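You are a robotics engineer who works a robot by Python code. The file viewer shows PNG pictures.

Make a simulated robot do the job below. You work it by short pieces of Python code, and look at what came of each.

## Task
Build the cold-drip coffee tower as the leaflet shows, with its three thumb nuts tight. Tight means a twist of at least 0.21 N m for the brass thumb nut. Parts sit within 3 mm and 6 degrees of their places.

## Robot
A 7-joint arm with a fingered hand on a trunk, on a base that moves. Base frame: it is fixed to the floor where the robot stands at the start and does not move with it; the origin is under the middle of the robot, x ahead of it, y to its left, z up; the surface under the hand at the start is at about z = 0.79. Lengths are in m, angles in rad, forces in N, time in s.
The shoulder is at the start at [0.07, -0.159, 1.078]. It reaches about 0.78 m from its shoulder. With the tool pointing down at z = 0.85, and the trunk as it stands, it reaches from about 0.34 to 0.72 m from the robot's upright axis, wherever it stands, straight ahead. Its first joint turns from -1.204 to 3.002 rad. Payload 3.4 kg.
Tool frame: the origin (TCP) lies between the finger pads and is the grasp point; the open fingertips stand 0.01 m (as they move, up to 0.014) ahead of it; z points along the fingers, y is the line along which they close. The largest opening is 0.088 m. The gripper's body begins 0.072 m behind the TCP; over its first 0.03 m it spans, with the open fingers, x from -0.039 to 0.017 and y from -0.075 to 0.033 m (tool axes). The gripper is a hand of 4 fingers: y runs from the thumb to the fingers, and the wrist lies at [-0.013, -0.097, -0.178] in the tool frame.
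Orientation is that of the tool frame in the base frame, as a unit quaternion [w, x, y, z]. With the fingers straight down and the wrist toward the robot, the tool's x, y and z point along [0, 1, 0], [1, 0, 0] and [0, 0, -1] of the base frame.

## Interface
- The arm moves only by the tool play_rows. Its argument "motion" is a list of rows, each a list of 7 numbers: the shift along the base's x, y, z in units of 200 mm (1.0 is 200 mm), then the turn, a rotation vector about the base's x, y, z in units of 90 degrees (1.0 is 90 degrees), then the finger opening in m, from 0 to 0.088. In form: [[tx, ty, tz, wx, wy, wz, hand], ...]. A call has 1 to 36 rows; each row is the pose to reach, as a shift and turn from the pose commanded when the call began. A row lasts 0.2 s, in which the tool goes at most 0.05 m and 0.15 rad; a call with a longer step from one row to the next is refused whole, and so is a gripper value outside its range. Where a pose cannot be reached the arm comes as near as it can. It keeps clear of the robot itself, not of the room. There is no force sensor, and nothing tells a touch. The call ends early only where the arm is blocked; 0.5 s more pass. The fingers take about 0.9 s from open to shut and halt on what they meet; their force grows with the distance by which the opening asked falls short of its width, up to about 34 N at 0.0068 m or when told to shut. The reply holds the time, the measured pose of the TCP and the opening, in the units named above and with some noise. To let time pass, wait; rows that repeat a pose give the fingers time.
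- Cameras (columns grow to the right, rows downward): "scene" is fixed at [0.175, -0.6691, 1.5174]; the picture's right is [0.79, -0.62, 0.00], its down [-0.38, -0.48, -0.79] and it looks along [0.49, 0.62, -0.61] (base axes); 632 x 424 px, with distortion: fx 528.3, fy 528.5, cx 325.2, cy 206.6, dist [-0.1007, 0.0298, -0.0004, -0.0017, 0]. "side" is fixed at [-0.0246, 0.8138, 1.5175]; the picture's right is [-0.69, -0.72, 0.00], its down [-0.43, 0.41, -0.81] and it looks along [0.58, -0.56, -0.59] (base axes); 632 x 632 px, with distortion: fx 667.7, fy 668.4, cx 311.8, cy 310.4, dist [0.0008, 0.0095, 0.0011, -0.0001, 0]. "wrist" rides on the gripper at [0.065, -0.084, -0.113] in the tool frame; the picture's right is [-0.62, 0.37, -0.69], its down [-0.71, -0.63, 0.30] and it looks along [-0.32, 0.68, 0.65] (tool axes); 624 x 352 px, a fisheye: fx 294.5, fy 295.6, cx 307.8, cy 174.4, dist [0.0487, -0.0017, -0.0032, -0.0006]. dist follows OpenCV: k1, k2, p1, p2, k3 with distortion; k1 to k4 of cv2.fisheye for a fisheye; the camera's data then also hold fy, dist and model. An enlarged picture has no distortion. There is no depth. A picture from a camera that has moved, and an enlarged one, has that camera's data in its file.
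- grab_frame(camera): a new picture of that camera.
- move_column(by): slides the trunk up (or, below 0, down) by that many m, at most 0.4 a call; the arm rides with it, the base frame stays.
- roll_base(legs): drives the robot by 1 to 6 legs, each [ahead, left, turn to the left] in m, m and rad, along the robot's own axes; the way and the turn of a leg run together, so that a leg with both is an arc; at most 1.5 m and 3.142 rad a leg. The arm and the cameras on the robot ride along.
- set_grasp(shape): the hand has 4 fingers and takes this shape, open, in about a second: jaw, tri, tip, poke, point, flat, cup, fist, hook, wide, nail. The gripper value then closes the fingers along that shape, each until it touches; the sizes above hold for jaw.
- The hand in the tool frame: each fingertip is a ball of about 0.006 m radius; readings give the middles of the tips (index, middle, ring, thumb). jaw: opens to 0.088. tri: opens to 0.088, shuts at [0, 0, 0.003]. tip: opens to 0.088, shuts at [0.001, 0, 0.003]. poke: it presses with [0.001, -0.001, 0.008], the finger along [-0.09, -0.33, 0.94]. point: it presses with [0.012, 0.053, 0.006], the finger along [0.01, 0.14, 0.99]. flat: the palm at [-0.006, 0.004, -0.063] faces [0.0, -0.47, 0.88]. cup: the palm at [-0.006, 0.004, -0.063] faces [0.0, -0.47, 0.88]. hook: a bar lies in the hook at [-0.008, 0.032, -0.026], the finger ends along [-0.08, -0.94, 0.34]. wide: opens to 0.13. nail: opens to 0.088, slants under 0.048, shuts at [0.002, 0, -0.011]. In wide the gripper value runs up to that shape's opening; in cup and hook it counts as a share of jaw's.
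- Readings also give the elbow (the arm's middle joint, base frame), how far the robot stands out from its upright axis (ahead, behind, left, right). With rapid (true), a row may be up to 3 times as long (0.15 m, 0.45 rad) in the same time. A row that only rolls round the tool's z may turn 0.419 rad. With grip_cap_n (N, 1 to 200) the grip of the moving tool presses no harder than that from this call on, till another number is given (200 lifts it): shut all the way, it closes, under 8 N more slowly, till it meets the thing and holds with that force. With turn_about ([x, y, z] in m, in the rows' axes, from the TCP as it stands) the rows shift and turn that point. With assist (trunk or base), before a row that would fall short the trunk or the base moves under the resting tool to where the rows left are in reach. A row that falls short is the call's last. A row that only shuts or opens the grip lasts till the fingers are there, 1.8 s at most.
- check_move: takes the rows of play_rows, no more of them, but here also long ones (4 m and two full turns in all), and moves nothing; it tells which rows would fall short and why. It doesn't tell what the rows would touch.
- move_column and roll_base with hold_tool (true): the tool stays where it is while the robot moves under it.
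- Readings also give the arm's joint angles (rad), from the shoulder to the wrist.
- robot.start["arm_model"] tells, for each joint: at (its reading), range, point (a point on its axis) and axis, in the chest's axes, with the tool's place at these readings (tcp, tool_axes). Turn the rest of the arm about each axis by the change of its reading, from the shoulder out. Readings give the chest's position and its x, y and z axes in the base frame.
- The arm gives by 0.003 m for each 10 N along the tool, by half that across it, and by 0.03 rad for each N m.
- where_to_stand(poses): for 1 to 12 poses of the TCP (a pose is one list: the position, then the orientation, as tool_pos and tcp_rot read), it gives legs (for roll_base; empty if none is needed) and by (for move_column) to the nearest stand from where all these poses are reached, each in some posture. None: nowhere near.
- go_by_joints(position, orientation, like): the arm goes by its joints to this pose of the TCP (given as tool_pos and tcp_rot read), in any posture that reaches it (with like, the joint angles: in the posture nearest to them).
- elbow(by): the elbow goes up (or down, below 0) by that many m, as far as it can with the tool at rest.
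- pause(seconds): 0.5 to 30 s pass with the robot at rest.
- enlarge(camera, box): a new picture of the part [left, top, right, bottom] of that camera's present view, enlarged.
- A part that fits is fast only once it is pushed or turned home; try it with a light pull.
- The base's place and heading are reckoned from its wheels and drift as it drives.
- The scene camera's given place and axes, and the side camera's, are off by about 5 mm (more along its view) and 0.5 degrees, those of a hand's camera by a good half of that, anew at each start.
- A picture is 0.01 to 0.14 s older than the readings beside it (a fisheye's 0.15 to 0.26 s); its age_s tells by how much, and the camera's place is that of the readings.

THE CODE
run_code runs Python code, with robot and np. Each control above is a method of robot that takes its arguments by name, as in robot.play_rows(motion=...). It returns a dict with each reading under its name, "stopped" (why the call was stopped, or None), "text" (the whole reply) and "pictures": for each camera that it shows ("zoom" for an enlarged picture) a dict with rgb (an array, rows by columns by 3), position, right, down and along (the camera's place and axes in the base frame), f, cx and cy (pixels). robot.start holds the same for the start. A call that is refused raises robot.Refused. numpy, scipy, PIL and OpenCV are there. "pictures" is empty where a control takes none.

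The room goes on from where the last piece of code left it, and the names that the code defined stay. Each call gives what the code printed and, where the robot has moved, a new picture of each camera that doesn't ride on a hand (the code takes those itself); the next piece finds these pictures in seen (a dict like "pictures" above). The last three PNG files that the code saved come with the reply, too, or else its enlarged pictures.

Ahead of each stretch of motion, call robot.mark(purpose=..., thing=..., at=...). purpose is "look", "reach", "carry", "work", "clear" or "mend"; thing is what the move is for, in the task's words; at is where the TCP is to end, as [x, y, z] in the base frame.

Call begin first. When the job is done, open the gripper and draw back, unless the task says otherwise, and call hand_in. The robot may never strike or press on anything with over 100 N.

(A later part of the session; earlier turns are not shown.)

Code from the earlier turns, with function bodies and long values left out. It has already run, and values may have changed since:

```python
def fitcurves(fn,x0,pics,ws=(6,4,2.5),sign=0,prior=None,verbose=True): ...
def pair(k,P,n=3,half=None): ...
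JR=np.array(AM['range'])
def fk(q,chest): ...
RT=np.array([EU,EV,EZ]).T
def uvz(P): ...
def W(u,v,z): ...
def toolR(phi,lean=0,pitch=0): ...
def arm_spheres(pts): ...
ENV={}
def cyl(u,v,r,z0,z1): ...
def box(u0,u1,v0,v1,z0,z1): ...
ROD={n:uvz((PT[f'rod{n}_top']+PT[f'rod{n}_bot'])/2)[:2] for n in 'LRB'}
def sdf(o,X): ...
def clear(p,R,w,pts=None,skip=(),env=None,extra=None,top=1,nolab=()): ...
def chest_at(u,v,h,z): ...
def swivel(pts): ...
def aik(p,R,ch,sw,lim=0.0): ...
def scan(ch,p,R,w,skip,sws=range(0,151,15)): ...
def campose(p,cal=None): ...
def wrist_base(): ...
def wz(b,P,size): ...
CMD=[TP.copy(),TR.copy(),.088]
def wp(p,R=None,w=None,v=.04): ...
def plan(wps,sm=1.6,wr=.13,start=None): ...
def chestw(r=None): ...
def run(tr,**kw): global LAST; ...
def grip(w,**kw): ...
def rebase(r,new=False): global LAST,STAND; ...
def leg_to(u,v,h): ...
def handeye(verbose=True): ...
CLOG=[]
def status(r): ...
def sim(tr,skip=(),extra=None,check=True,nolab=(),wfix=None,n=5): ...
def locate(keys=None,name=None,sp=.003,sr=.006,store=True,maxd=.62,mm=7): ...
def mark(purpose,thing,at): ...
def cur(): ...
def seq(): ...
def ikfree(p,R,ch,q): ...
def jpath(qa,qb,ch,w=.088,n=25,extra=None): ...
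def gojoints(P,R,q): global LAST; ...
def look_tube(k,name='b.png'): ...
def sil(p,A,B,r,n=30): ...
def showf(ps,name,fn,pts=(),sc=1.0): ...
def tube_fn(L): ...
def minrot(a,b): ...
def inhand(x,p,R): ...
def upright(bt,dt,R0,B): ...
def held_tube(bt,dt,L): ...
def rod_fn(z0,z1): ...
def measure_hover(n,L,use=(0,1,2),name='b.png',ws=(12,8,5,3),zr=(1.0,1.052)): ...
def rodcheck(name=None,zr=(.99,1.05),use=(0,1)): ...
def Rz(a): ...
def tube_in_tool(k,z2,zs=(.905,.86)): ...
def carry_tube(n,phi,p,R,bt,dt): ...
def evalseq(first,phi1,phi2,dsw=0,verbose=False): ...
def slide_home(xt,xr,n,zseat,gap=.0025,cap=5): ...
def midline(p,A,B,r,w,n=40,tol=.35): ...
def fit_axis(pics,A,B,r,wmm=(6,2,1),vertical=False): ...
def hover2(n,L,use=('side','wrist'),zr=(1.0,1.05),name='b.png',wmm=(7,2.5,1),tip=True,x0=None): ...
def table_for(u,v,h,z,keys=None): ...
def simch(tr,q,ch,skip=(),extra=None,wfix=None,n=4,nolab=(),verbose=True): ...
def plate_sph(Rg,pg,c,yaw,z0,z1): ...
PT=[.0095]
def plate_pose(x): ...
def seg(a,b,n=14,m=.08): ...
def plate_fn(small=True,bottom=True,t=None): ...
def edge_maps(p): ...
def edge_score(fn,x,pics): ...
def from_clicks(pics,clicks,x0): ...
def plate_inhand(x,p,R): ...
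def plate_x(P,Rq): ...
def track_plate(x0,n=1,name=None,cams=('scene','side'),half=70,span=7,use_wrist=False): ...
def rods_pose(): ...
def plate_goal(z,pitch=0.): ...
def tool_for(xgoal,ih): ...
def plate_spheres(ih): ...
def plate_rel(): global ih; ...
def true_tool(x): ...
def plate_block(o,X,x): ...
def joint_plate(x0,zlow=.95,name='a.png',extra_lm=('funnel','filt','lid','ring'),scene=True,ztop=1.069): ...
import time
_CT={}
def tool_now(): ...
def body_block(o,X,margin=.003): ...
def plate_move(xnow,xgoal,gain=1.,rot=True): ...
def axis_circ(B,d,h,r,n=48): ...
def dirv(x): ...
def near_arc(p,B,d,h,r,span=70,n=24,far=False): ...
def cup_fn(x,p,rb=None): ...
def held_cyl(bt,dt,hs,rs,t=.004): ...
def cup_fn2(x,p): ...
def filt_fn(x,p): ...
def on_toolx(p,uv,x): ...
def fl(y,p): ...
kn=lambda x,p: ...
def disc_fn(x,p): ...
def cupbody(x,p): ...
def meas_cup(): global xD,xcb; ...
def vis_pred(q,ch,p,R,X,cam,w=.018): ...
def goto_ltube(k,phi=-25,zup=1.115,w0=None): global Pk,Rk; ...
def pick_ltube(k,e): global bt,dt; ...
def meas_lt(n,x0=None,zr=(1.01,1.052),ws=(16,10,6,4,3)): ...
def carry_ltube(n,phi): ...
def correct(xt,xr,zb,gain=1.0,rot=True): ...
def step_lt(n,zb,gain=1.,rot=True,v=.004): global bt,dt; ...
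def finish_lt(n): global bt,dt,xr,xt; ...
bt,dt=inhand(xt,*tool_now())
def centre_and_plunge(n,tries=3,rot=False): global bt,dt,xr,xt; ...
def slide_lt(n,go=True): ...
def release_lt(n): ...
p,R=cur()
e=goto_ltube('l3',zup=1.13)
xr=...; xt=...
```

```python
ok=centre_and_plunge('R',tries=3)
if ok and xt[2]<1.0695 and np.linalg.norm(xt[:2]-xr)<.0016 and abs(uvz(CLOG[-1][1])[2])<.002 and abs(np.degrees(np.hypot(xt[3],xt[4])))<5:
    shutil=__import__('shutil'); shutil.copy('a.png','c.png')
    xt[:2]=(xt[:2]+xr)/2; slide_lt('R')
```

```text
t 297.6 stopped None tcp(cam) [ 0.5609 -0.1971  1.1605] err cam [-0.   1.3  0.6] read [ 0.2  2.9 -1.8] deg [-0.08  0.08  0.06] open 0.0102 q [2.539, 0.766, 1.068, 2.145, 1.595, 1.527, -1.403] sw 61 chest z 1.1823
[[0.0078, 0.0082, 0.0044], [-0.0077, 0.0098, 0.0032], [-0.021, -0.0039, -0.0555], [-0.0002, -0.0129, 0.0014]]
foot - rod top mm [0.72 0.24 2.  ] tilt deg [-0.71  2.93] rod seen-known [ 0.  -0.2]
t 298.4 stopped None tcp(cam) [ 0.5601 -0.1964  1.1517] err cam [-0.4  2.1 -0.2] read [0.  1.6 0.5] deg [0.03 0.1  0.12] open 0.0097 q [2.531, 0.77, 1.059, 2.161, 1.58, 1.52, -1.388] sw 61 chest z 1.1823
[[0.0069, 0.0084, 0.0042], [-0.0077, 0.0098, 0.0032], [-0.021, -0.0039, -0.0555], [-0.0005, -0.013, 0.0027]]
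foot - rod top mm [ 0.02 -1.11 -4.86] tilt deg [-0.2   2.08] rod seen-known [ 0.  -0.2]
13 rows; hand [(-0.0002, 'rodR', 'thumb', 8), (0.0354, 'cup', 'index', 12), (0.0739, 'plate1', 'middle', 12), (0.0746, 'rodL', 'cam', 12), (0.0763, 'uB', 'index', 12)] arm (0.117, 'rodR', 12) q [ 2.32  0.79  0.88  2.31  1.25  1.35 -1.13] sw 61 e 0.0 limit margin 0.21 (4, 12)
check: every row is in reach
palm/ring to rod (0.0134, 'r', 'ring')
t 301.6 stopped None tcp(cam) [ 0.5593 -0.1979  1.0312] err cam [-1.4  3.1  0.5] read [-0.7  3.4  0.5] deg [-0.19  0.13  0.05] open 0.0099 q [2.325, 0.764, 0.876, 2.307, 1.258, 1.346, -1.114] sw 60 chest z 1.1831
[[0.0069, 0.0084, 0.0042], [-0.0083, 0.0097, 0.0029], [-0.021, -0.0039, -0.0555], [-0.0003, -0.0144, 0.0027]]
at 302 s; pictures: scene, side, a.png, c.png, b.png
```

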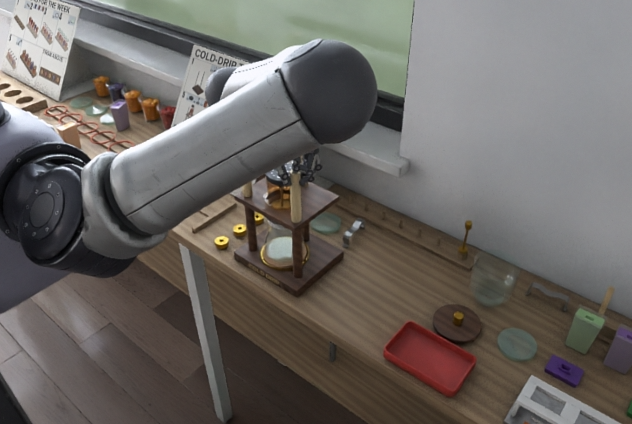

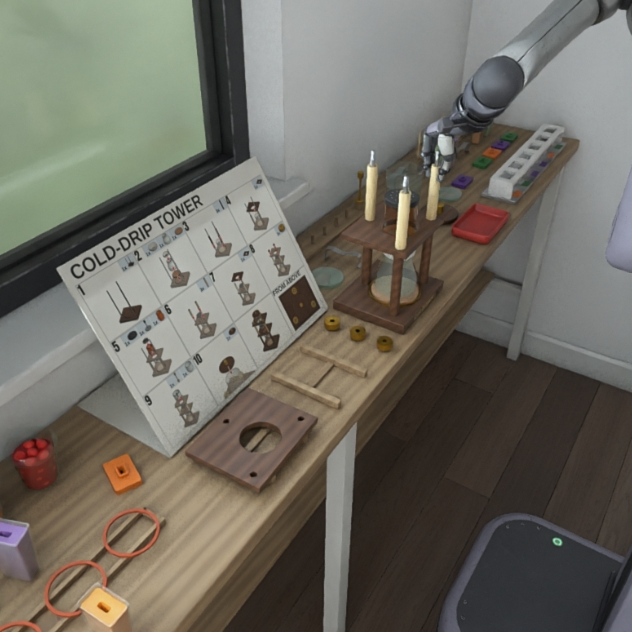

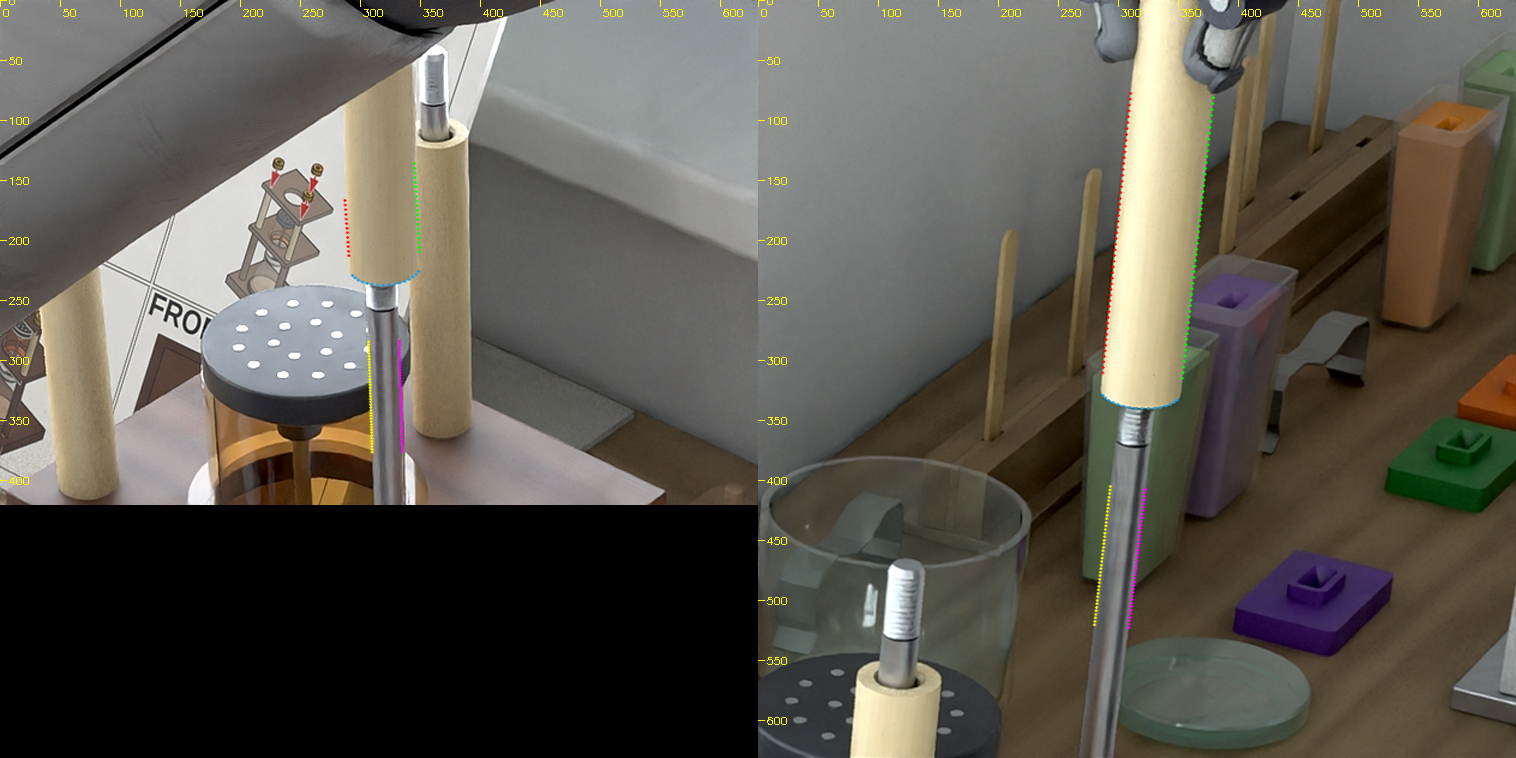

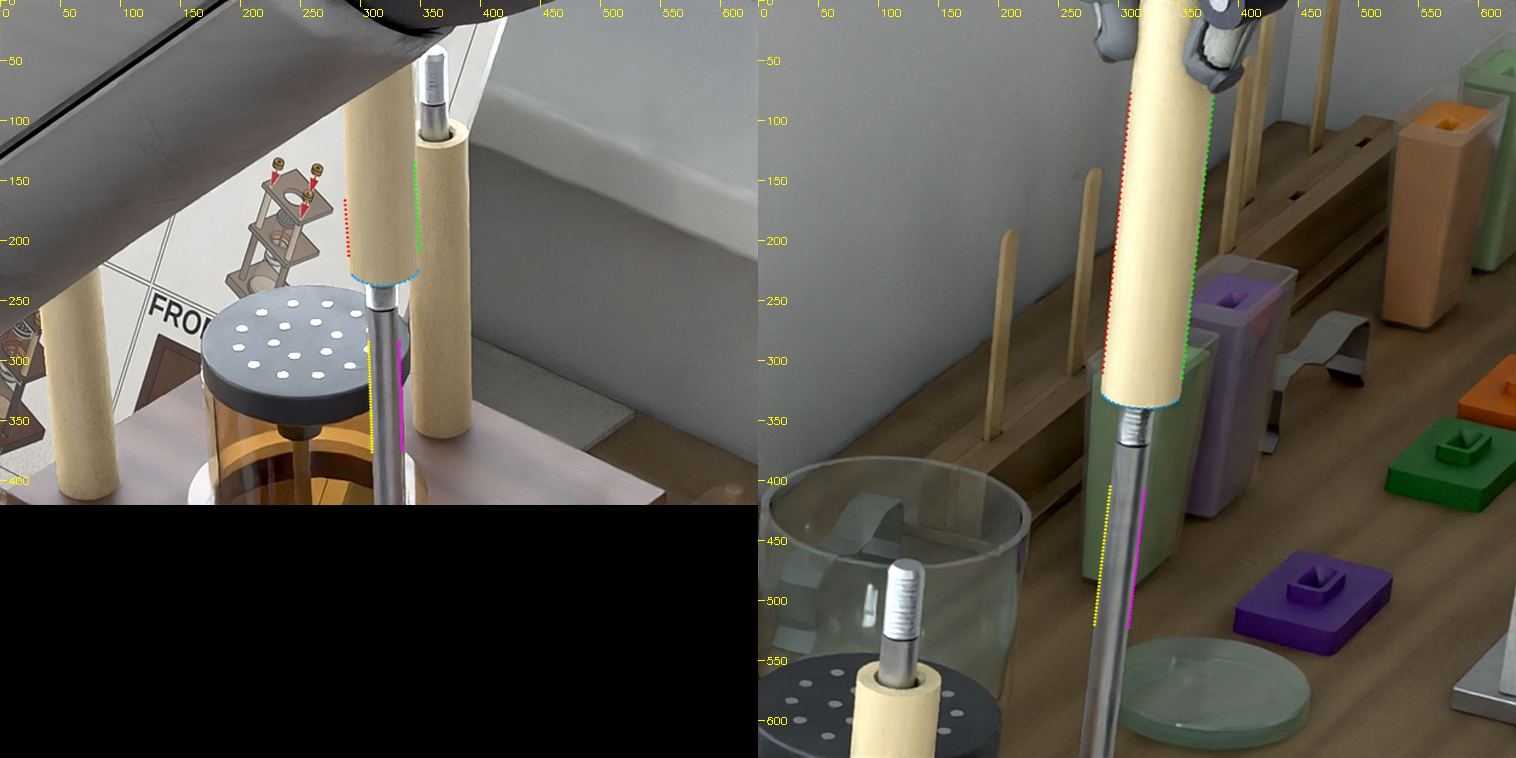

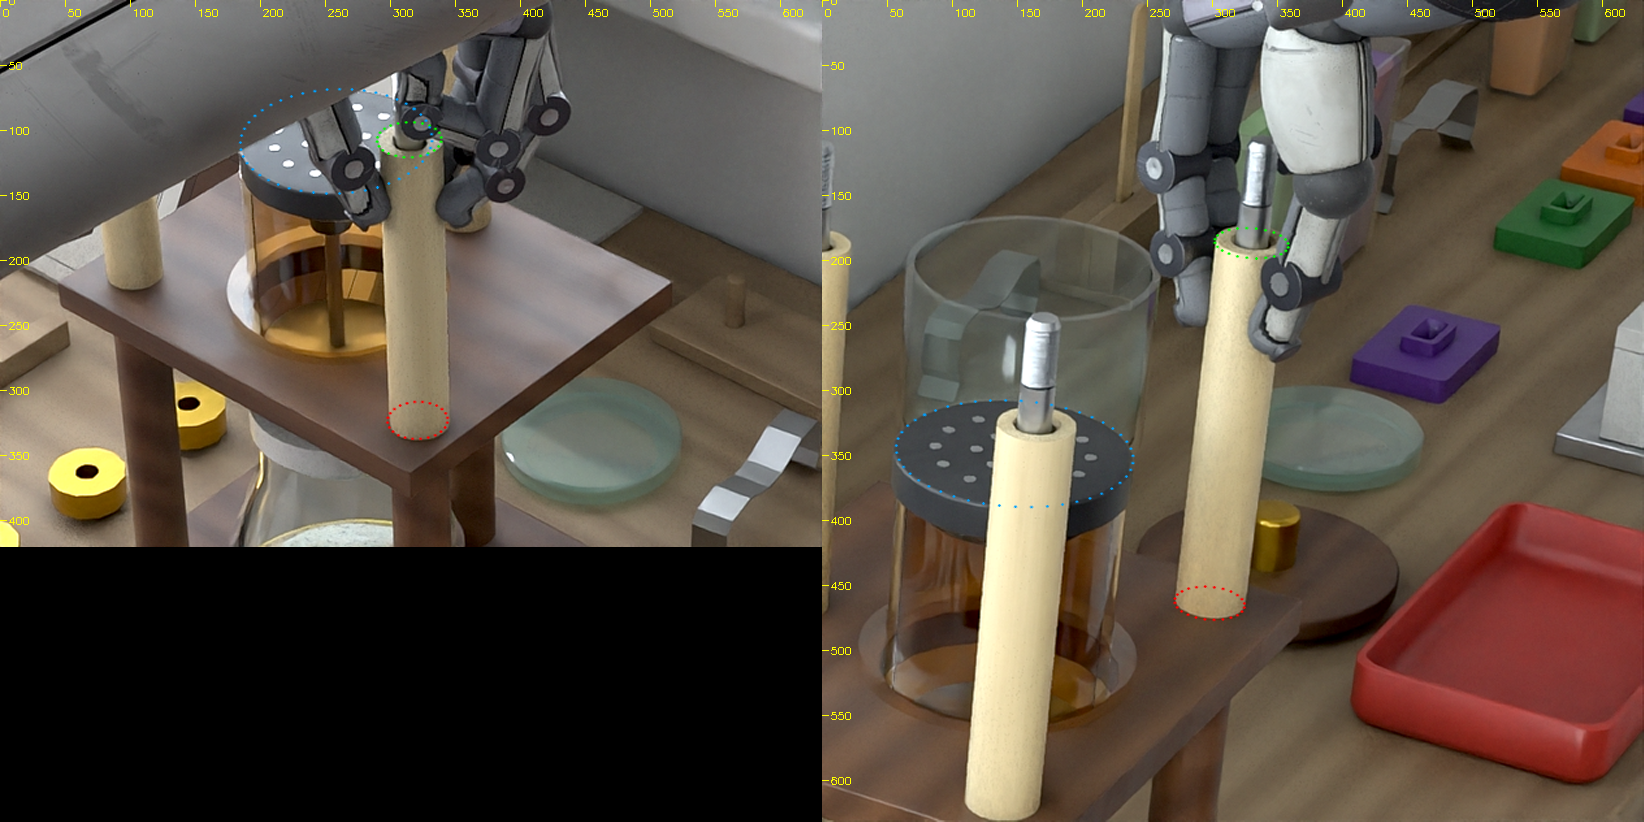

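```python
p,R=cur(); mark('clear','light tube',p+[0,0,.09]); grip(.036); ENV['uR']=cyl(*ROD['R'],.009,.945,1.046)
def phirange(ch,n,sw,phi0=-30,z=1.068,mlim=.10,step=10):
    P=W(*ROD[n],z); s=[x for x in aik(P,toolR(phi0),ch,sw,mlim) if x[0][5]>0 and x[0][1]<2.0]
    if not s: return None
    out=[]
    for sg in(1,-1):
        q=s[0][0]; phi=phi0
        while abs(phi-phi0)<200:
            q2,e,pts=ikfree(P,toolR(phi+sg*step),ch,q); m=np.minimum(q2-JR[:,0],JR[:,1]-q2)
            if m.min()<mlim or e>.002 or abs(q2-q).max()>.55: out.append((phi,int(m.argmin())+1)); break
            q=q2; phi+=sg*step
        else: out.append((phi,0))
    return out
t0=time.time()
for st in((.125,-.07,0,1.183),(.08,.0,0,1.183),(.08,.08,0,1.183),(.08,.08,0,1.08),(.05,.1,-15,1.183),(.08,.16,-15,1.183)):
    ch=chest_at(*st); print(st)
    for n in 'LRB': print('  ',n,[(sw,phirange(ch,n,sw)) for sw in(45,70,95)])
print(time.time()-t0)
```

```text
t 303.1 stopped None tcp(cam) [ 0.5601 -0.1991  1.0295] err cam [-0.7  1.9 -1.3] read [-0.   1.9 -1.1] deg [-0.22  0.06  0.07] open 0.035 q [2.325, 0.766, 0.874, 2.306, 1.258, 1.346, -1.114] sw 60 chest z 1.1837
(0.125, -0.07, 0, 1.183)
   L [(45, [(50, 7), (-160, 5)]), (70, [(50, 7), (-50, 6)]), (95, None)]
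   R [(45, [(30, 7), (-170, 5)]), (70, [(40, 7), (-80, 6)]), (95, [(40, 7), (-30, 6)])]
   B [(45, [(40, 7), (-120, 6)]), (70, [(40, 7), (-70, 6)]), (95, [(40, 7), (-30, 6)])]
(0.08, 0.0, 0, 1.183)
   L [(45, [(40, 7), (-170, 5)]), (70, [(40, 7), (-70, 6)]), (95, [(40, 7), (-30, 6)])]
   R [(45, [(20, 7), (-180, 5)]), (70, [(20, 7), (-110, 6)]), (95, [(20, 7), (-40, 6)])]
   B [(45, [(20, 7), (-120, 6)]), (70, [(20, 7), (-90, 6)]), (95, [(20, 7), (-50, 6)])]
(0.08, 0.08, 0, 1.183)
   L [(45, [(30, 7), (-170, 5)]), (70, [(30, 7), (-90, 6)]), (95, [(30, 7), (-40, 6)])]
   R [(45, None), (70, [(10, 7), (-140, 6)]), (95, [(10, 7), (-50, 6)])]
   B [(45, [(10, 7), (-130, 6)]), (70, [(20, 7), (-100, 6)]), (95, [(20, 7), (-60, 6)])]
(0.08, 0.08, 0, 1.08)
   L [(45, [(20, 7), (-120, 6)]), (70, [(30, 7), (-70, 6)]), (95, [(30, 7), (-30, 6)])]
   R [(45, None), (70, None), (95, [(10, 7), (-50, 6)])]
   B [(45, [(10, 7), (-110, 6)]), (70, [(10, 7), (-90, 6)]), (95, [(10, 7), (-50, 6)])]
(0.05, 0.1, -15, 1.183)
   L [(45, [(20, 7), (-130, 6)]), (70, [(20, 7), (-90, 6)]), (95, [(20, 7), (-50, 6)])]
   R [(45, [(10, 7), (-140, 6)]), (70, [(10, 7), (-110, 6)]), (95, [(10, 7), (-70, 6)])]
   B [(45, [(10, 7), (-90, 4)]), (70, [(10, 7), (-90, 4)]), (95, [(10, 7), (-90, 4)])]
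(0.08, 0.16, -15, 1.183)
   L [(45, [(20, 7), (-150, 6)]), (70, [(20, 7), (-100, 6)]), (95, [(20, 7), (-50, 6)])]
   R [(45, [(0, 7), (-150, 6)]), (70, [(0, 7), (-130, 6)]), (95, [(0, 7), (-70, 6)])]
   B [(45, [(0, 7), (-110, 4)]), (70, [(0, 7), (-110, 4)]), (95, [(0, 7), (-80, 6)])]
0.2960829734802246
at 303 s; pictures: scene, side
```

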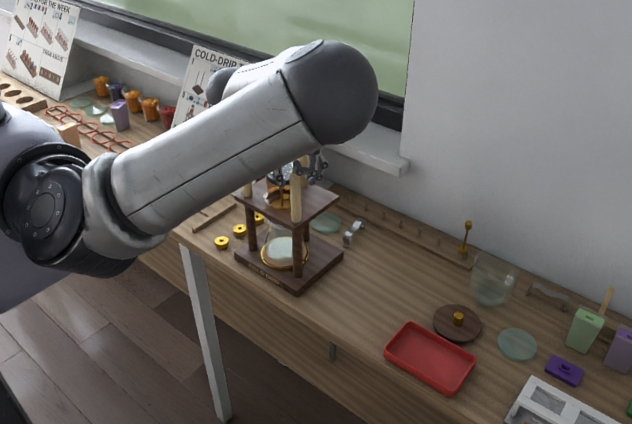

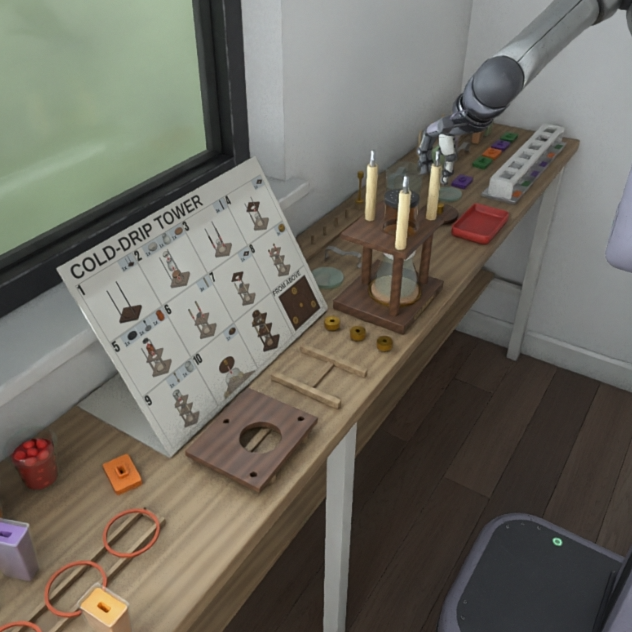

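```python
ENV2=dict(ENV); ENV2['plate2']=box(.536,.663,-.213,-.061,1.045,1.056); ENV2.pop('p2'); ENV2['rails2']=box(.52,.656,.245,.34,.79,.803)
NUT={'nut1':(.5363,-.0048),'nut2':(.5884,-.0044),'nut3':(.6406,-.004)}
def armc(pts,env):
    A,_=arm_spheres(pts); X=A[:,:3]@RT
    return min((sdf(o,X)-A[:,3]).min() for k,o in env.items() if k in('rodL','leaf','plate1','plate2','uL','table'))
handok={}
for k,c in NUT.items():
    handok[k]=[(phi,min(clear(W(*c,z),toolR(phi),.042,env=ENV2,skip=(k,'table')) for z in(.803,.85,.9,.95,1.0,1.05))) for phi in range(-90,31,15)]; print(k,[(a,b_[0],b_[1]) for a,b_ in handok[k]])
def nutscore(ch):
    out=[]
    for k,c in NUT.items():
        best=(-1,)
        for phi,cl in handok[k]:
            if cl[0]<.010: continue
            for sw in(15,30,45,60):
                s=[x for x in aik(W(*c,.803),toolR(phi),ch,sw,.08) if x[0][5]>0 and x[0][1]<2]
                if s: best=max(best,(round(min(armc(fk(s[0][0],ch)[2],ENV2),.05),3),phi,sw))
        out.append(best)
    return out
def p2score(ch):
    best=(-9,); P0=W(.539,.289,.809); R0=toolR(2.3,0,2); Ph=W(.549,-.137,1.10); Rh=toolR(0,0,7)
    tr=plan([wp(P0+[0,0,.2],Rh,v=.06),wp(W(.54,.1,1.115),v=.06),wp(Ph,v=.06),wp(Ph-[0,0,.05],v=.06)],start=(P0,R0),sm=1.)
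    for sw in(30,45,60,75,90):
        s=[x for x in aik(P0,R0,ch,sw,.05) if x[0][5]>0 and x[0][1]<2]
        if not s: continue
        q=s[0][0]; mm=s[0][1]; ac=armc(fk(q,ch)[2],ENV)
        for p,R,w in tr:
            q,e,pts=ikfree(p,R,ch,q); mm=min(mm,np.minimum(q-JR[:,0],JR[:,1]-q).min())
        best=max(best,(round(min(mm,.2,ac*5),2),sw,round(swivel(pts))))
    return best
def rng(ch):
    out=[]
    for n in 'LRB':
        rs=[(r[0][0]-r[1][0],sw) for sw in(15,25,35,45,60) for r in [phirange(ch,n,sw)] if r]; out.append(max(rs) if rs else (0,0))
    return out
t0=time.time()
for u in(.08,.12):
  for v,h in((-.12,0),(-.07,0),(0,0),(.06,0),(.12,0),(-.05,15),(.02,15),(-.05,30),(.15,-15),(.22,-15)):
    ch=chest_at(u,v,h,1.183); print((u,v,h),'p2',p2score(ch),'nuts',nutscore(ch),'range',rng(ch))
print(time.time()-t0)
```

```text
nut1 [(-90, 0.0089, 'base'), (-75, 0.0079, 'base'), (-60, 0.0091, 'base'), (-45, 0.0104, 'nut2'), (-30, 0.0044, 'nut2'), (-15, 0.0014, 'nut2'), (0, 0.0021, 'nut2'), (15, 0.0, 'nut2'), (30, 0.0022, 'nut2')]
nut2 [(-90, 0.0093, 'base'), (-75, 0.0083, 'base'), (-60, 0.0095, 'base'), (-45, 0.0104, 'nut3'), (-30, 0.0045, 'nut3'), (-15, 0.0015, 'nut3'), (0, 0.0021, 'nut3'), (15, -0.0136, 'plate2'), (30, -0.0329, 'plate2')]
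nut3 [(-90, 0.0097, 'base'), (-75, 0.0087, 'base'), (-60, 0.0068, 'leaf'), (-45, 0.0027, 'leaf'), (-30, 0.0001, 'leaf'), (-15, -0.001, 'leaf'), (0, -0.0009, 'leaf'), (15, -0.0215, 'plate2'), (30, -0.0386, 'uL')]
(0.08, -0.12, 0) p2 (-9,) nuts [(np.float64(0.038), -45, 60), (np.float64(0.013), -45, 60), (-1,)] range [(160, 35), (210, 45), (140, 45)]
(0.08, -0.07, 0) p2 (-9,) nuts [(np.float64(0.043), -45, 45), (np.float64(0.015), -45, 45), (-1,)] range [(190, 35), (200, 45), (140, 35)]
(0.08, 0, 0) p2 (-9,) nuts [(0.05, -45, 30), (np.float64(0.032), -45, 30), (-1,)] range [(210, 45), (200, 45), (150, 15)]
(0.08, 0.06, 0) p2 (np.float64(0.14), 90, 93) nuts [(0.05, -45, 30), (0.05, -45, 15), (-1,)] range [(200, 45), (210, 60), (150, 35)]
(0.08, 0.12, 0) p2 (0.2, 90, 93) nuts [(0.05, -45, 30), (0.05, -45, 15), (-1,)] range [(220, 60), (0, 0), (140, 45)]
(0.08, -0.05, 15) p2 (-9,) nuts [(0.05, -45, 30), (np.float64(0.045), -45, 15), (-1,)] range [(210, 45), (0, 0), (170, 35)]
(0.08, 0.02, 15) p2 (np.float64(0.06), 90, 92) nuts [(0.05, -45, 30), (0.05, -45, 15), (-1,)] range [(230, 60), (0, 0), (160, 45)]
(0.08, -0.05, 30) p2 (np.float64(-0.07), 90, 93) nuts [(0.05, -45, 15), (np.float64(0.048), -45, 15), (-1,)] range [(160, 60), (0, 0), (0, 0)]
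(0.08, 0.15, -15) p2 (np.float64(0.16), 90, 95) nuts [(0.05, -45, 60), (0.05, -45, 15), (-1,)] range [(170, 45), (160, 25), (110, 60)]
(0.08, 0.22, -15) p2 (0.2, 90, 94) nuts [(0.05, -45, 60), (0.05, -45, 30), (-1,)] range [(170, 35), (140, 45), (100, 60)]
(0.12, -0.12, 0) p2 (-9,) nuts [(np.float64(0.02), -45, 60), (np.float64(-0.007), -45, 60), (-1,)] range [(190, 35), (210, 45), (160, 25)]
(0.12, -0.07, 0) p2 (-9,) nuts [(np.float64(0.03), -45, 45), (np.float64(0.003), -45, 45), (-1,)] range [(210, 45), (240, 60), (160, 25)]
(0.12, 0, 0) p2 (-9,) nuts [(0.05, -45, 30), (np.float64(0.026), -45, 30), (-1,)] range [(210, 45), (230, 60), (180, 25)]
(0.12, 0.06, 0) p2 (np.float64(0.07), 90, 93) nuts [(0.05, -45, 30), (0.05, -45, 15), (-1,)] range [(230, 60), (0, 0), (170, 35)]
(0.12, 0.12, 0) p2 (np.float64(0.09), 90, 92) nuts [(0.05, -45, 30), (0.05, -45, 15), (-1,)] range [(230, 60), (0, 0), (160, 45)]
(0.12, -0.05, 15) p2 (-9,) nuts [(0.05, -45, 15), (np.float64(0.045), -45, 15), (-1,)] range [(200, 60), (0, 0), (200, 45)]
(0.12, 0.02, 15) p2 (np.float64(-0.09), 90, 91) nuts [(0.05, -45, 15), (0.05, -45, 15), (-1,)] range [(160, 60), (0, 0), (140, 45)]
(0.12, -0.05, 30) p2 (np.float64(-0.21), 90, 92) nuts [(0.05, -45, 15), (0.05, -45, 15), (-1,)] range [(0, 0), (0, 0), (0, 0)]
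(0.12, 0.15, -15) p2 (np.float64(0.18), 90, 95) nuts [(0.05, -45, 45), (0.05, -45, 15), (-1,)] range [(200, 45), (170, 45), (140, 45)]
(0.12, 0.22, -15) p2 (0.2, 90, 94) nuts [(0.05, -45, 60), (0.05, -45, 15), (-1,)] range [(190, 45), (160, 45), (130, 60)]
2.210665464401245
at 303 s; pictures: none, as the robot has not moved
```

```python
for st in((.11,0,0),(.11,-.04,0),(.11,.03,0)):
    ch=chest_at(*st,1.183); print(st,'range',rng(ch))
    for k,c in NUT.items():
        for phi in(-50,-65,-80):
            row=[]
            for sw in(15,30,45,60):
                s=[x for x in aik(W(*c,.803),toolR(phi),ch,sw,.05) if x[0][5]>0 and x[0][1]<2]
                row.append((round(float(armc(fk(s[0][0],ch)[2],ENV2)),3),round(float(s[0][1]),2)) if s else None)
            print('   ',k,phi,row)
for st in((.10,.2,0),(.10,.25,0)):
    ch=chest_at(*st,1.183); print(st,scan(ch,W(.539,.289,.809),toolR(2.3,0,2),.04,()),[round(float(x[1]),2) for sw in(30,45,60,75) for x in aik(W(.539,.289,.809),toolR(2.3,0,2),ch,sw,0) if x[0][5]>0])
```

```text
(0.11, 0, 0) range [(210, 45), (220, 60), (160, 45)]
    nut1 -50 [None, (0.053, 0.17), (0.031, 0.34), (0.015, 0.48)]
    nut1 -65 [None, (0.054, 0.14), (0.03, 0.3), (0.01, 0.44)]
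    nut1 -80 [None, (0.052, 0.13), (0.027, 0.28), (0.005, 0.4)]
    nut2 -50 [None, (0.03, 0.2), (0.008, 0.35), (-0.01, 0.48)]
    nut2 -65 [None, (0.034, 0.16), (0.011, 0.3), (-0.01, 0.42)]
    nut2 -80 [None, (0.036, 0.14), (0.013, 0.26), (-0.011, 0.37)]
    nut3 -50 [(0.035, 0.06), (0.015, 0.21), (-0.006, 0.34), (-0.027, 0.45)]
    nut3 -65 [None, (0.022, 0.16), (0.002, 0.27), (-0.021, 0.37)]
    nut3 -80 [None, (0.024, 0.11), (0.005, 0.21), (-0.016, 0.29)]
(0.11, -0.04, 0) range [(220, 45), (230, 60), (160, 35)]
    nut1 -50 [None, (0.053, 0.07), (0.031, 0.22), (0.016, 0.36)]
    nut1 -65 [None, None, (0.029, 0.18), (0.01, 0.31)]
    nut1 -80 [None, None, (0.025, 0.16), (0.005, 0.27)]
    nut2 -50 [None, (0.027, 0.1), (0.006, 0.24), (-0.01, 0.36)]
    nut2 -65 [None, (0.03, 0.06), (0.009, 0.19), (-0.011, 0.29)]
    nut2 -80 [None, None, (0.009, 0.14), (-0.011, 0.24)]
    nut3 -50 [None, (0.009, 0.1), (-0.01, 0.22), (-0.029, 0.32)]
    nut3 -65 [None, None, (-0.004, 0.15), (-0.023, 0.23)]
    nut3 -80 [None, None, (-0.001, 0.07), (-0.015, 0.13)]
(0.11, 0.03, 0) range [(250, 60), (180, 60), (160, 35)]
    nut1 -50 [(0.076, 0.06), (0.054, 0.25), (0.032, 0.43), (0.016, 0.58)]
    nut1 -65 [None, (0.056, 0.22), (0.031, 0.39), (0.011, 0.53)]
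    nut1 -80 [None, (0.054, 0.21), (0.029, 0.36), (0.006, 0.5)]
    nut2 -50 [(0.053, 0.11), (0.032, 0.28), (0.009, 0.44), (-0.008, 0.58)]
    nut2 -65 [(0.06, 0.08), (0.038, 0.24), (0.014, 0.39), (-0.009, 0.52)]
    nut2 -80 [(0.062, 0.06), (0.04, 0.22), (0.016, 0.35), (-0.009, 0.47)]
    nut3 -50 [(0.039, 0.13), (0.019, 0.28), (-0.003, 0.42), (-0.025, 0.54)]
    nut3 -65 [(0.048, 0.09), (0.028, 0.24), (0.005, 0.36), (-0.018, 0.47)]
    nut3 -80 [(0.051, 0.07), (0.031, 0.19), (0.01, 0.3), (-0.013, 0.39)]
(0.1, 0.2, 0)   -   -  99  99  99  99  87  99  99  99  99  [0.13, 0.3, 0.44, 0.57]
(0.1, 0.25, 0)   -  99  99  99  99  99  99  99  99  99  99  [0.27, 0.45, 0.61, 0.61]
at 303 s; pictures: none, as the robot has not moved
```

```python
def range_from(q,ch,P,phi0,mlim=.10,step=10):
    out=[]
    for sg in(1,-1):
        qq=q; phi=phi0
        while abs(phi-phi0)<220:
            q2,e,pts=ikfree(P,toolR(phi+sg*step),ch,qq); m=np.minimum(q2-JR[:,0],JR[:,1]-q2)
            if m.min()<mlim or e>.002 or abs(q2-qq).max()>.55: out.append((phi,int(m.argmin())+1)); break
            qq=q2; phi+=sg*step
        else: out.append((phi,0))
    return out
def nut_trip(ch,k,n,phi,sw):
    P0=W(*NUT[k],.803); s=[x for x in aik(P0,toolR(phi),ch,sw,.03) if x[0][5]>0 and x[0][1]<2]
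    if not s: return None
    q=s[0][0]; mm=s[0][1]; ac=armc(fk(q,ch)[2],ENV2); Ph=W(*ROD[n],1.10)
    for p,R,w in plan([wp(P0+W(0,.01,.29),v=.06),wp(Ph,toolR(-30),v=.06),wp(Ph-[0,0,.03],v=.06)],start=(P0,toolR(phi)),sm=1.):
        q,e,pts=ikfree(p,R,ch,q); mm=min(mm,np.minimum(q-JR[:,0],JR[:,1]-q).min()); ac=min(ac,armc(pts,ENV2))
    return round(float(ac),3),round(float(mm),2),round(swivel(pts)),range_from(q,ch,Ph-[0,0,.03],-30)
for st in((.11,.02,0),(.09,.04,0),(.08,.07,0),(.12,.06,0),(.10,.08,-8)):
    ch=chest_at(*st,1.183); print(st)
    for k,n,phi,sws in(('nut1','R',-55,(40,50)),('nut2','L',-65,(22,32)),('nut3','B',-75,(18,28))):
        print('   ',k,n,[(sw,nut_trip(ch,k,n,phi,sw)) for sw in sws])
```

```text
(0.11, 0.02, 0)
    nut1 R [(40, (0.039, 0.25, 67, [(20, 7), (-210, 5)])), (50, (0.024, 0.25, 74, [(20, 7), (-110, 6)]))]
    nut2 L [(22, (0.049, 0.13, 34, [(40, 7), (-150, 5)])), (32, (0.033, 0.24, 43, [(40, 7), (-160, 5)]))]
    nut3 B [(18, (0.044, 0.08, 30, [(20, 7), (-140, 6)])), (28, (0.032, 0.16, 41, [(20, 7), (-130, 6)]))]
(0.09, 0.04, 0)
    nut1 R [(40, (0.044, 0.3, 67, [(20, 7), (-150, 6)])), (50, (0.032, 0.34, 75, [(20, 7), (-110, 6)]))]
    nut2 L [(22, (0.051, 0.19, 35, [(30, 7), (-150, 5)])), (32, (0.037, 0.29, 45, [(30, 7), (-170, 5)]))]
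    nut3 B [(18, (0.047, 0.12, 30, [(20, 7), (-130, 6)])), (28, (0.034, 0.2, 41, [(20, 7), (-130, 6)]))]
(0.08, 0.07, 0)
    nut1 R [(40, (0.048, 0.26, 69, [(10, 7), (-140, 6)])), (50, (0.037, 0.4, 77, [(10, 7), (-120, 6)]))]
    nut2 L [(22, (0.055, 0.25, 37, [(30, 7), (-160, 5)])), (32, (0.041, 0.34, 47, [(30, 7), (-180, 5)]))]
    nut3 B [(18, (0.052, 0.19, 33, [(10, 7), (-130, 6)])), (28, (0.04, 0.27, 43, [(10, 7), (-130, 6)]))]
(0.12, 0.06, 0)
    nut1 R [(40, (0.038, 0.16, 75, [(-20, 1), (-230, 5)])), (50, (0.023, 0.24, 82, [(20, 7), (-110, 6)]))]
    nut2 L [(22, (0.053, 0.18, 38, [(30, 7), (-160, 5)])), (32, (0.037, 0.23, 48, [(30, 7), (-170, 5)]))]
    nut3 B [(18, (0.055, 0.18, 35, [(20, 7), (-150, 6)])), (28, (0.04, 0.27, 45, [(20, 7), (-140, 6)]))]
(0.1, 0.08, -8)
    nut1 R [(40, (0.049, 0.36, 64, [(10, 7), (-150, 6)])), (50, (0.038, 0.41, 72, [(10, 7), (-120, 6)]))]
    nut2 L [(22, (0.055, 0.13, 35, [(30, 7), (-160, 5)])), (32, (0.042, 0.24, 45, [(30, 7), (-170, 5)]))]
    nut3 B [(18, (0.052, 0.06, 31, [(10, 7), (-130, 6)])), (28, (0.04, 0.13, 41, [(10, 7), (-130, 6)]))]
at 303 s; pictures: none, as the robot has not moved
```

```python
c=uvz(chestw()[0]); print(c); p,R=cur()
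for st in((.085,.07),(.09,.10),(.09,.04)):
    Pq=W(c[0]+.539-st[0],c[1]+.289-st[1],.809); Rq_=toolR(2.3,0,2)
    tr=plan([wp(p+[0,0,.09]),wp([Pq[0],Pq[1],1.1],Rq_),wp(Pq)],sm=1.)
    print(st); sim(tr,n=1)
```

```text
[ 0.1245 -0.0819  1.1849]
(0.085, 0.07)
20 rows; hand [(-0.0037, 'rails1', 'middle', 19)] arm (0.046, 'rodL', 19) q [ 1.56 -0.4   0.82  1.23  1.03  1.01 -1.13] sw 54 e 0.0081 limit margin 0.0 (2, 17)
check: every row is in reach
(0.09, 0.1)
19 rows; hand [(-0.0037, 'rails1', 'middle', 18)] arm (0.048, 'rodL', 18) q [ 1.66 -0.37  0.76  1.39  1.02  0.97 -1.01] sw 47 e 0.0 limit margin 0.03 (2, 18)
check: every row is in reach
(0.09, 0.04)
20 rows; hand [(-0.0037, 'rails1', 'middle', 19)] arm (0.045, 'rodL', 19) q [ 1.41 -0.4   0.97  1.09  0.92  1.12 -1.27] sw 68 e 0.0237 limit margin 0.0 (2, 15)
check: every row is in reach
at 303 s; pictures: scene, side
```

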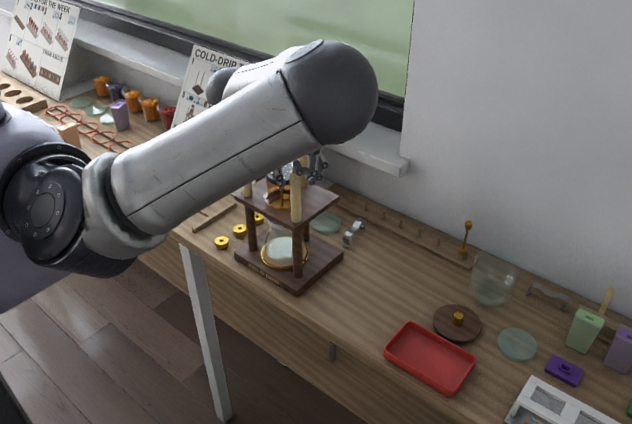

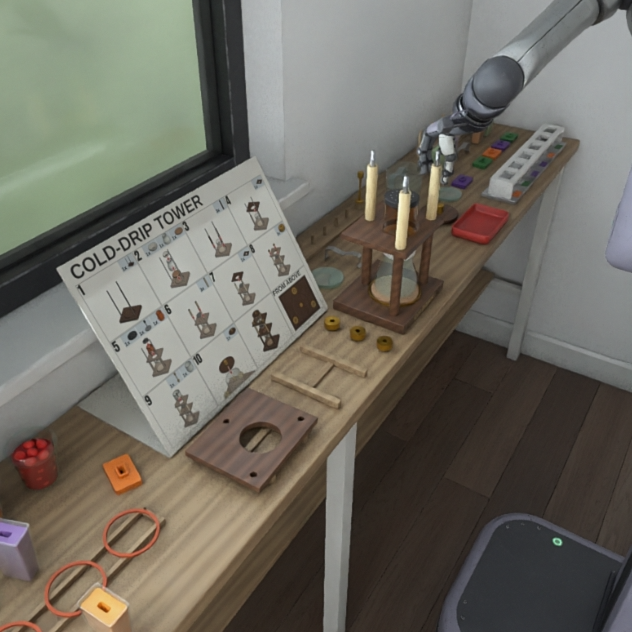

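```python
p,R=cur(); mark('reach','second plate',W(.539,.289,.809))
tr=plan([wp(p+W(-.001,0,.02),v=.015),wp(p+[0,0,.06],v=.035),wp(p+W(.0,.01,.10),toolR(-20),v=.035)],sm=1.0)
if sim(tr,n=3):
    run(tr)
    L=leg_to(.09,.22,0); print(L)
    r=robot.roll_base(legs=[L]); w_=CMD[2]; rebase(r,True); CMD[2]=w_; status(r); print(r['stopped'],r['robot x, y, heading'])
    b=locate(keys=['nut1','nut3','p2_R','p2_L','p2_B'],sp=.012,sr=.008,mm=14,name='a.png')
    ps=pair('p2',W(.587,.2906,.81),n=1,half=66); fn=plate_fn(t=PT[0])
    xp2=fitcurves(fn,[.5768,.2906,.8123,np.radians(2.3),0,0],ps,ws=(5,3,2)); print(np.degrees(xp2[3:])); showf(ps,'b.png',lambda p:fn(xp2,p),sc=1.2)
```

```text
5 rows; hand [(0.0041, 'uR', 'thumb', 0), (0.0091, 'rodR', 'thumb', 0), (0.0426, 'cup', 'index', 0)] arm (0.124, 'rodR', 0) q [ 2.51  0.82  1.02  2.22  1.52  1.39 -1.5 ] sw 62 e 0.0 limit margin 0.21 (4, 0)
check: every row is in reach
t 304.6 stopped None tcp(cam) [ 0.5602 -0.1893  1.1306] err cam [-0.6  1.6 -0.2] read [-0.9  2.9 -0.5] deg [ 0.15 -0.16  0.08] open 0.0354 q [2.505, 0.815, 1.038, 2.22, 1.52, 1.407, -1.499] sw 63 chest z 1.1831
[-0.03649963153082094, 0.3008926983906811, -0.0008752573618400761]
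t 306.8 stopped None tcp(cam) [0.5229 0.1123 1.1315] err cam [ 0.2 -1.3 -0. ] read [0. 0. 0.] deg [-0.21 -0.03 -0.07] open 0.0354 q [2.505, 0.817, 1.038, 2.22, 1.518, 1.405, -1.499] sw 63 chest z 1.1816
None [0.0317, 0.2331, 0.222]
locate: tcp off (u,v,z) mm [-2.2  6.3 -0.9] rot deg [-0.03 -0.18 -0.07] sd [1.4 1.1 0.6] {'nut1': 0.1, 'nut3': 0.2, 'p2_R': 0.1, 'p2_B': 0.1}
fit [ 0.5769  0.2905  0.8122  0.0404 -0.0013 -0.0011] med 0.24 n 456
[ 2.3167 -0.0768 -0.0629]
at 307 s; pictures: scene, side, a.png, b.png
```

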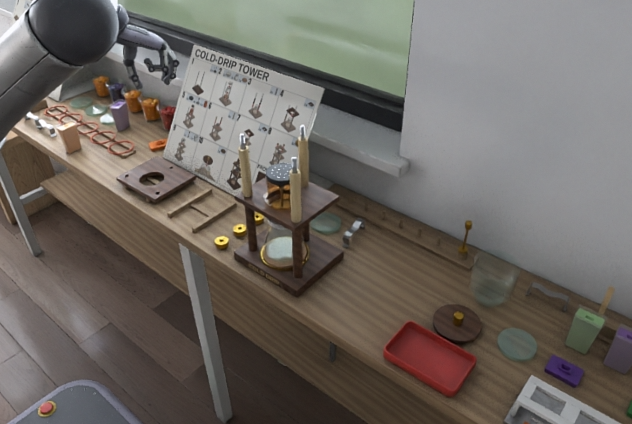

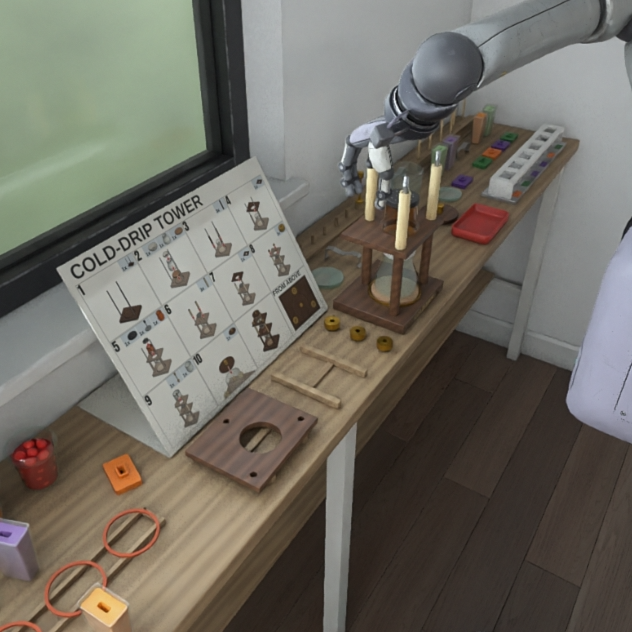

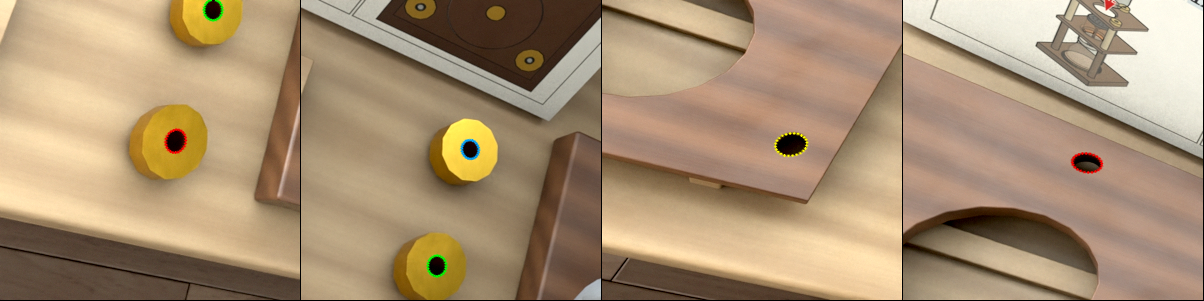

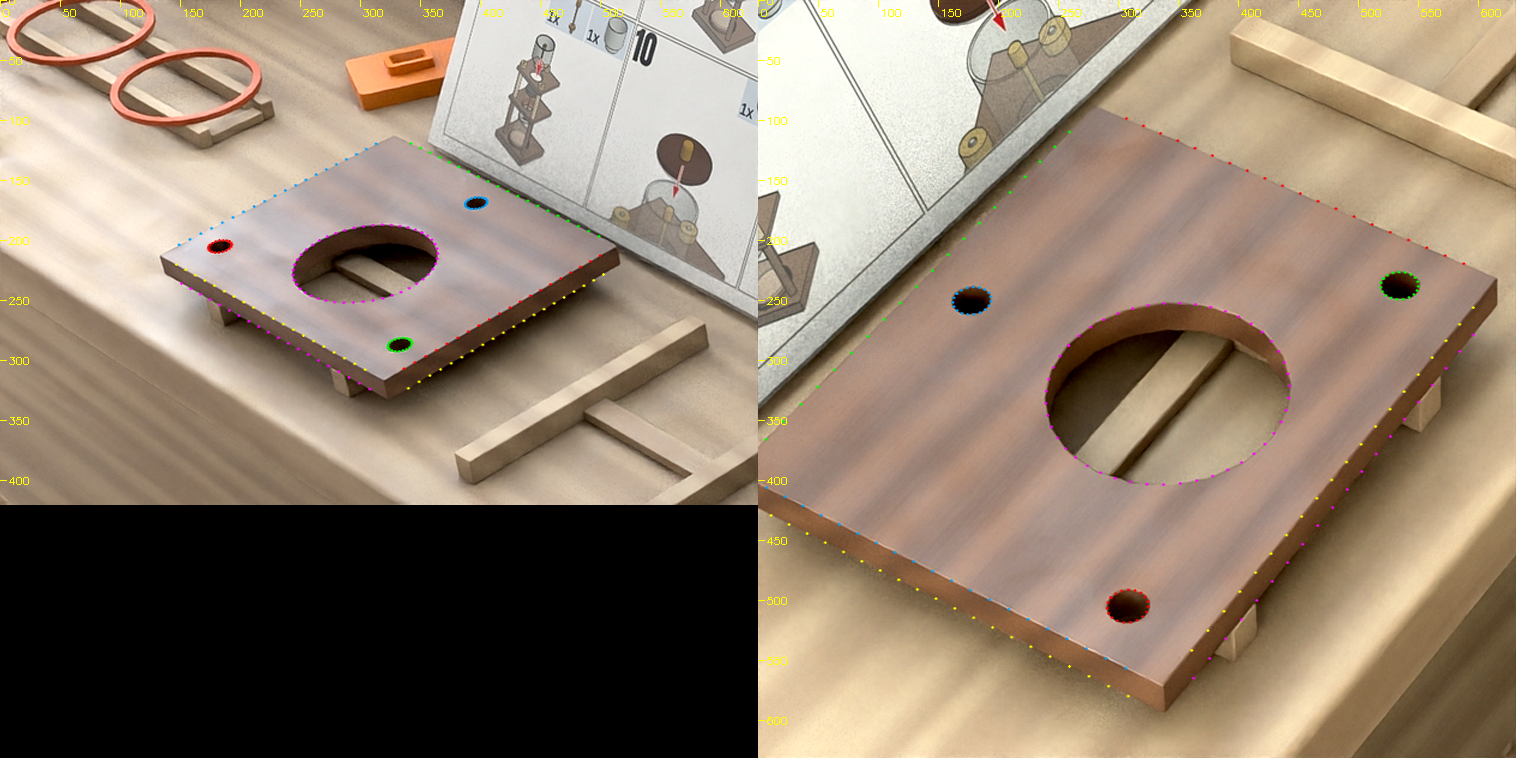

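```python
handeye(); _CT.clear()
Pp,Rpl=plate_pose(xp2); Rp=toolR(np.degrees(xp2[3]),0,6.5)
Ppk=Pp+Rpl@np.array([-.0382,0.0003,0]); Ppk[2]=.8097
tr=plan([wp(W(.535,.24,1.03),Rp,.04,v=.045),wp(Ppk+[0,0,.08],v=.045),wp(Ppk+[0,0,.022],v=.025)],sm=1.4)
if sim(tr+[(Ppk,Rp,.04)],skip=('p2',)):
    r=run(tr); b=wrist_base(); z=wz(b,Pp-W(.01,0,0),.09)
    def fl(y,p):
        p['loc']=y; cs=plate_fn(t=PT[0])(xp2,p)
        if 'vm' not in p: o,_=campose(p); p['vm']=[~body_block(o,c) for c in cs]
        return [c[m] for c,m in zip(cs,p['vm']) if m.sum()>3]
    y=fitcurves(fl,np.zeros(6),[z],ws=(16,10,6,3,2),prior=lambda y:np.r_[y[:3]/.004,y[3:]/.004]); z['loc']=y
    pc_,Rc_=tool_now(); oc,_=campose({k:v for k,v in b.items() if k!='loc'}); pt=pc_+y[:3]+np.cross(y[3:],pc_-oc); e=pt-Ppk-[0,0,.022]; print('true - goal',np.round(uvz(e)*1e3,1))
    showf([z],'a.png',lambda p:fl(y,p),sc=1.2)
```

```text
wrist [-0.001   0.001   0.0026 -0.0004 -0.0014 -0.0014] glob [ 0.0006 -0.0003  0.0013] s5 [-0.001   0.0077 -0.0015] sd [0.9 0.5 0.8 1.  1.1 1. ]
   147.8 [0.4 0.2 2.3] [-0.07  0.08 -0.04]
   221.3 [ 0.6  0.1 -0.3] [-0.08  0.11 -0.01]
   234.6 [1.8 0.8 1. ] [-0.14  0.25 -0.05]
   306.8 [-1.3  0.3 -1. ] [-0.03 -0.18 -0.01]
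12 rows; hand [(0.0083, 'table', 'thumb', 11), (0.097, 'leaf', 'middle', 11), (0.0987, 'rails1', 'ring', 11), (0.1561, 'olid', 'index', 11), (0.1656, 'oring', 'index', 11)] arm (0.156, 'rodL', 11) q [ 1.64  0.09  0.78  1.83  0.57  1.13 -0.9 ] sw 56 e 0.0 limit margin 0.26 (4, 2)
check: every row is in reach
t 309.6 stopped None tcp(cam) [0.5367 0.2929 0.8332] err cam [-2.   3.6  1.5] read [-0.5  4.   1.5] deg [-0.07 -0.27 -0.23] open 0.0387 q [1.703, 0.094, 0.806, 1.88, 0.62, 1.15, -0.909] sw 56 chest z 1.1803
fit [ 0.0036 -0.0038 -0.0017  0.0001  0.0011 -0.0013] med 0.25 n 121
true - goal [ 0.5 -1.  -0.3]
at 310 s; pictures: scene, side, a.png
```

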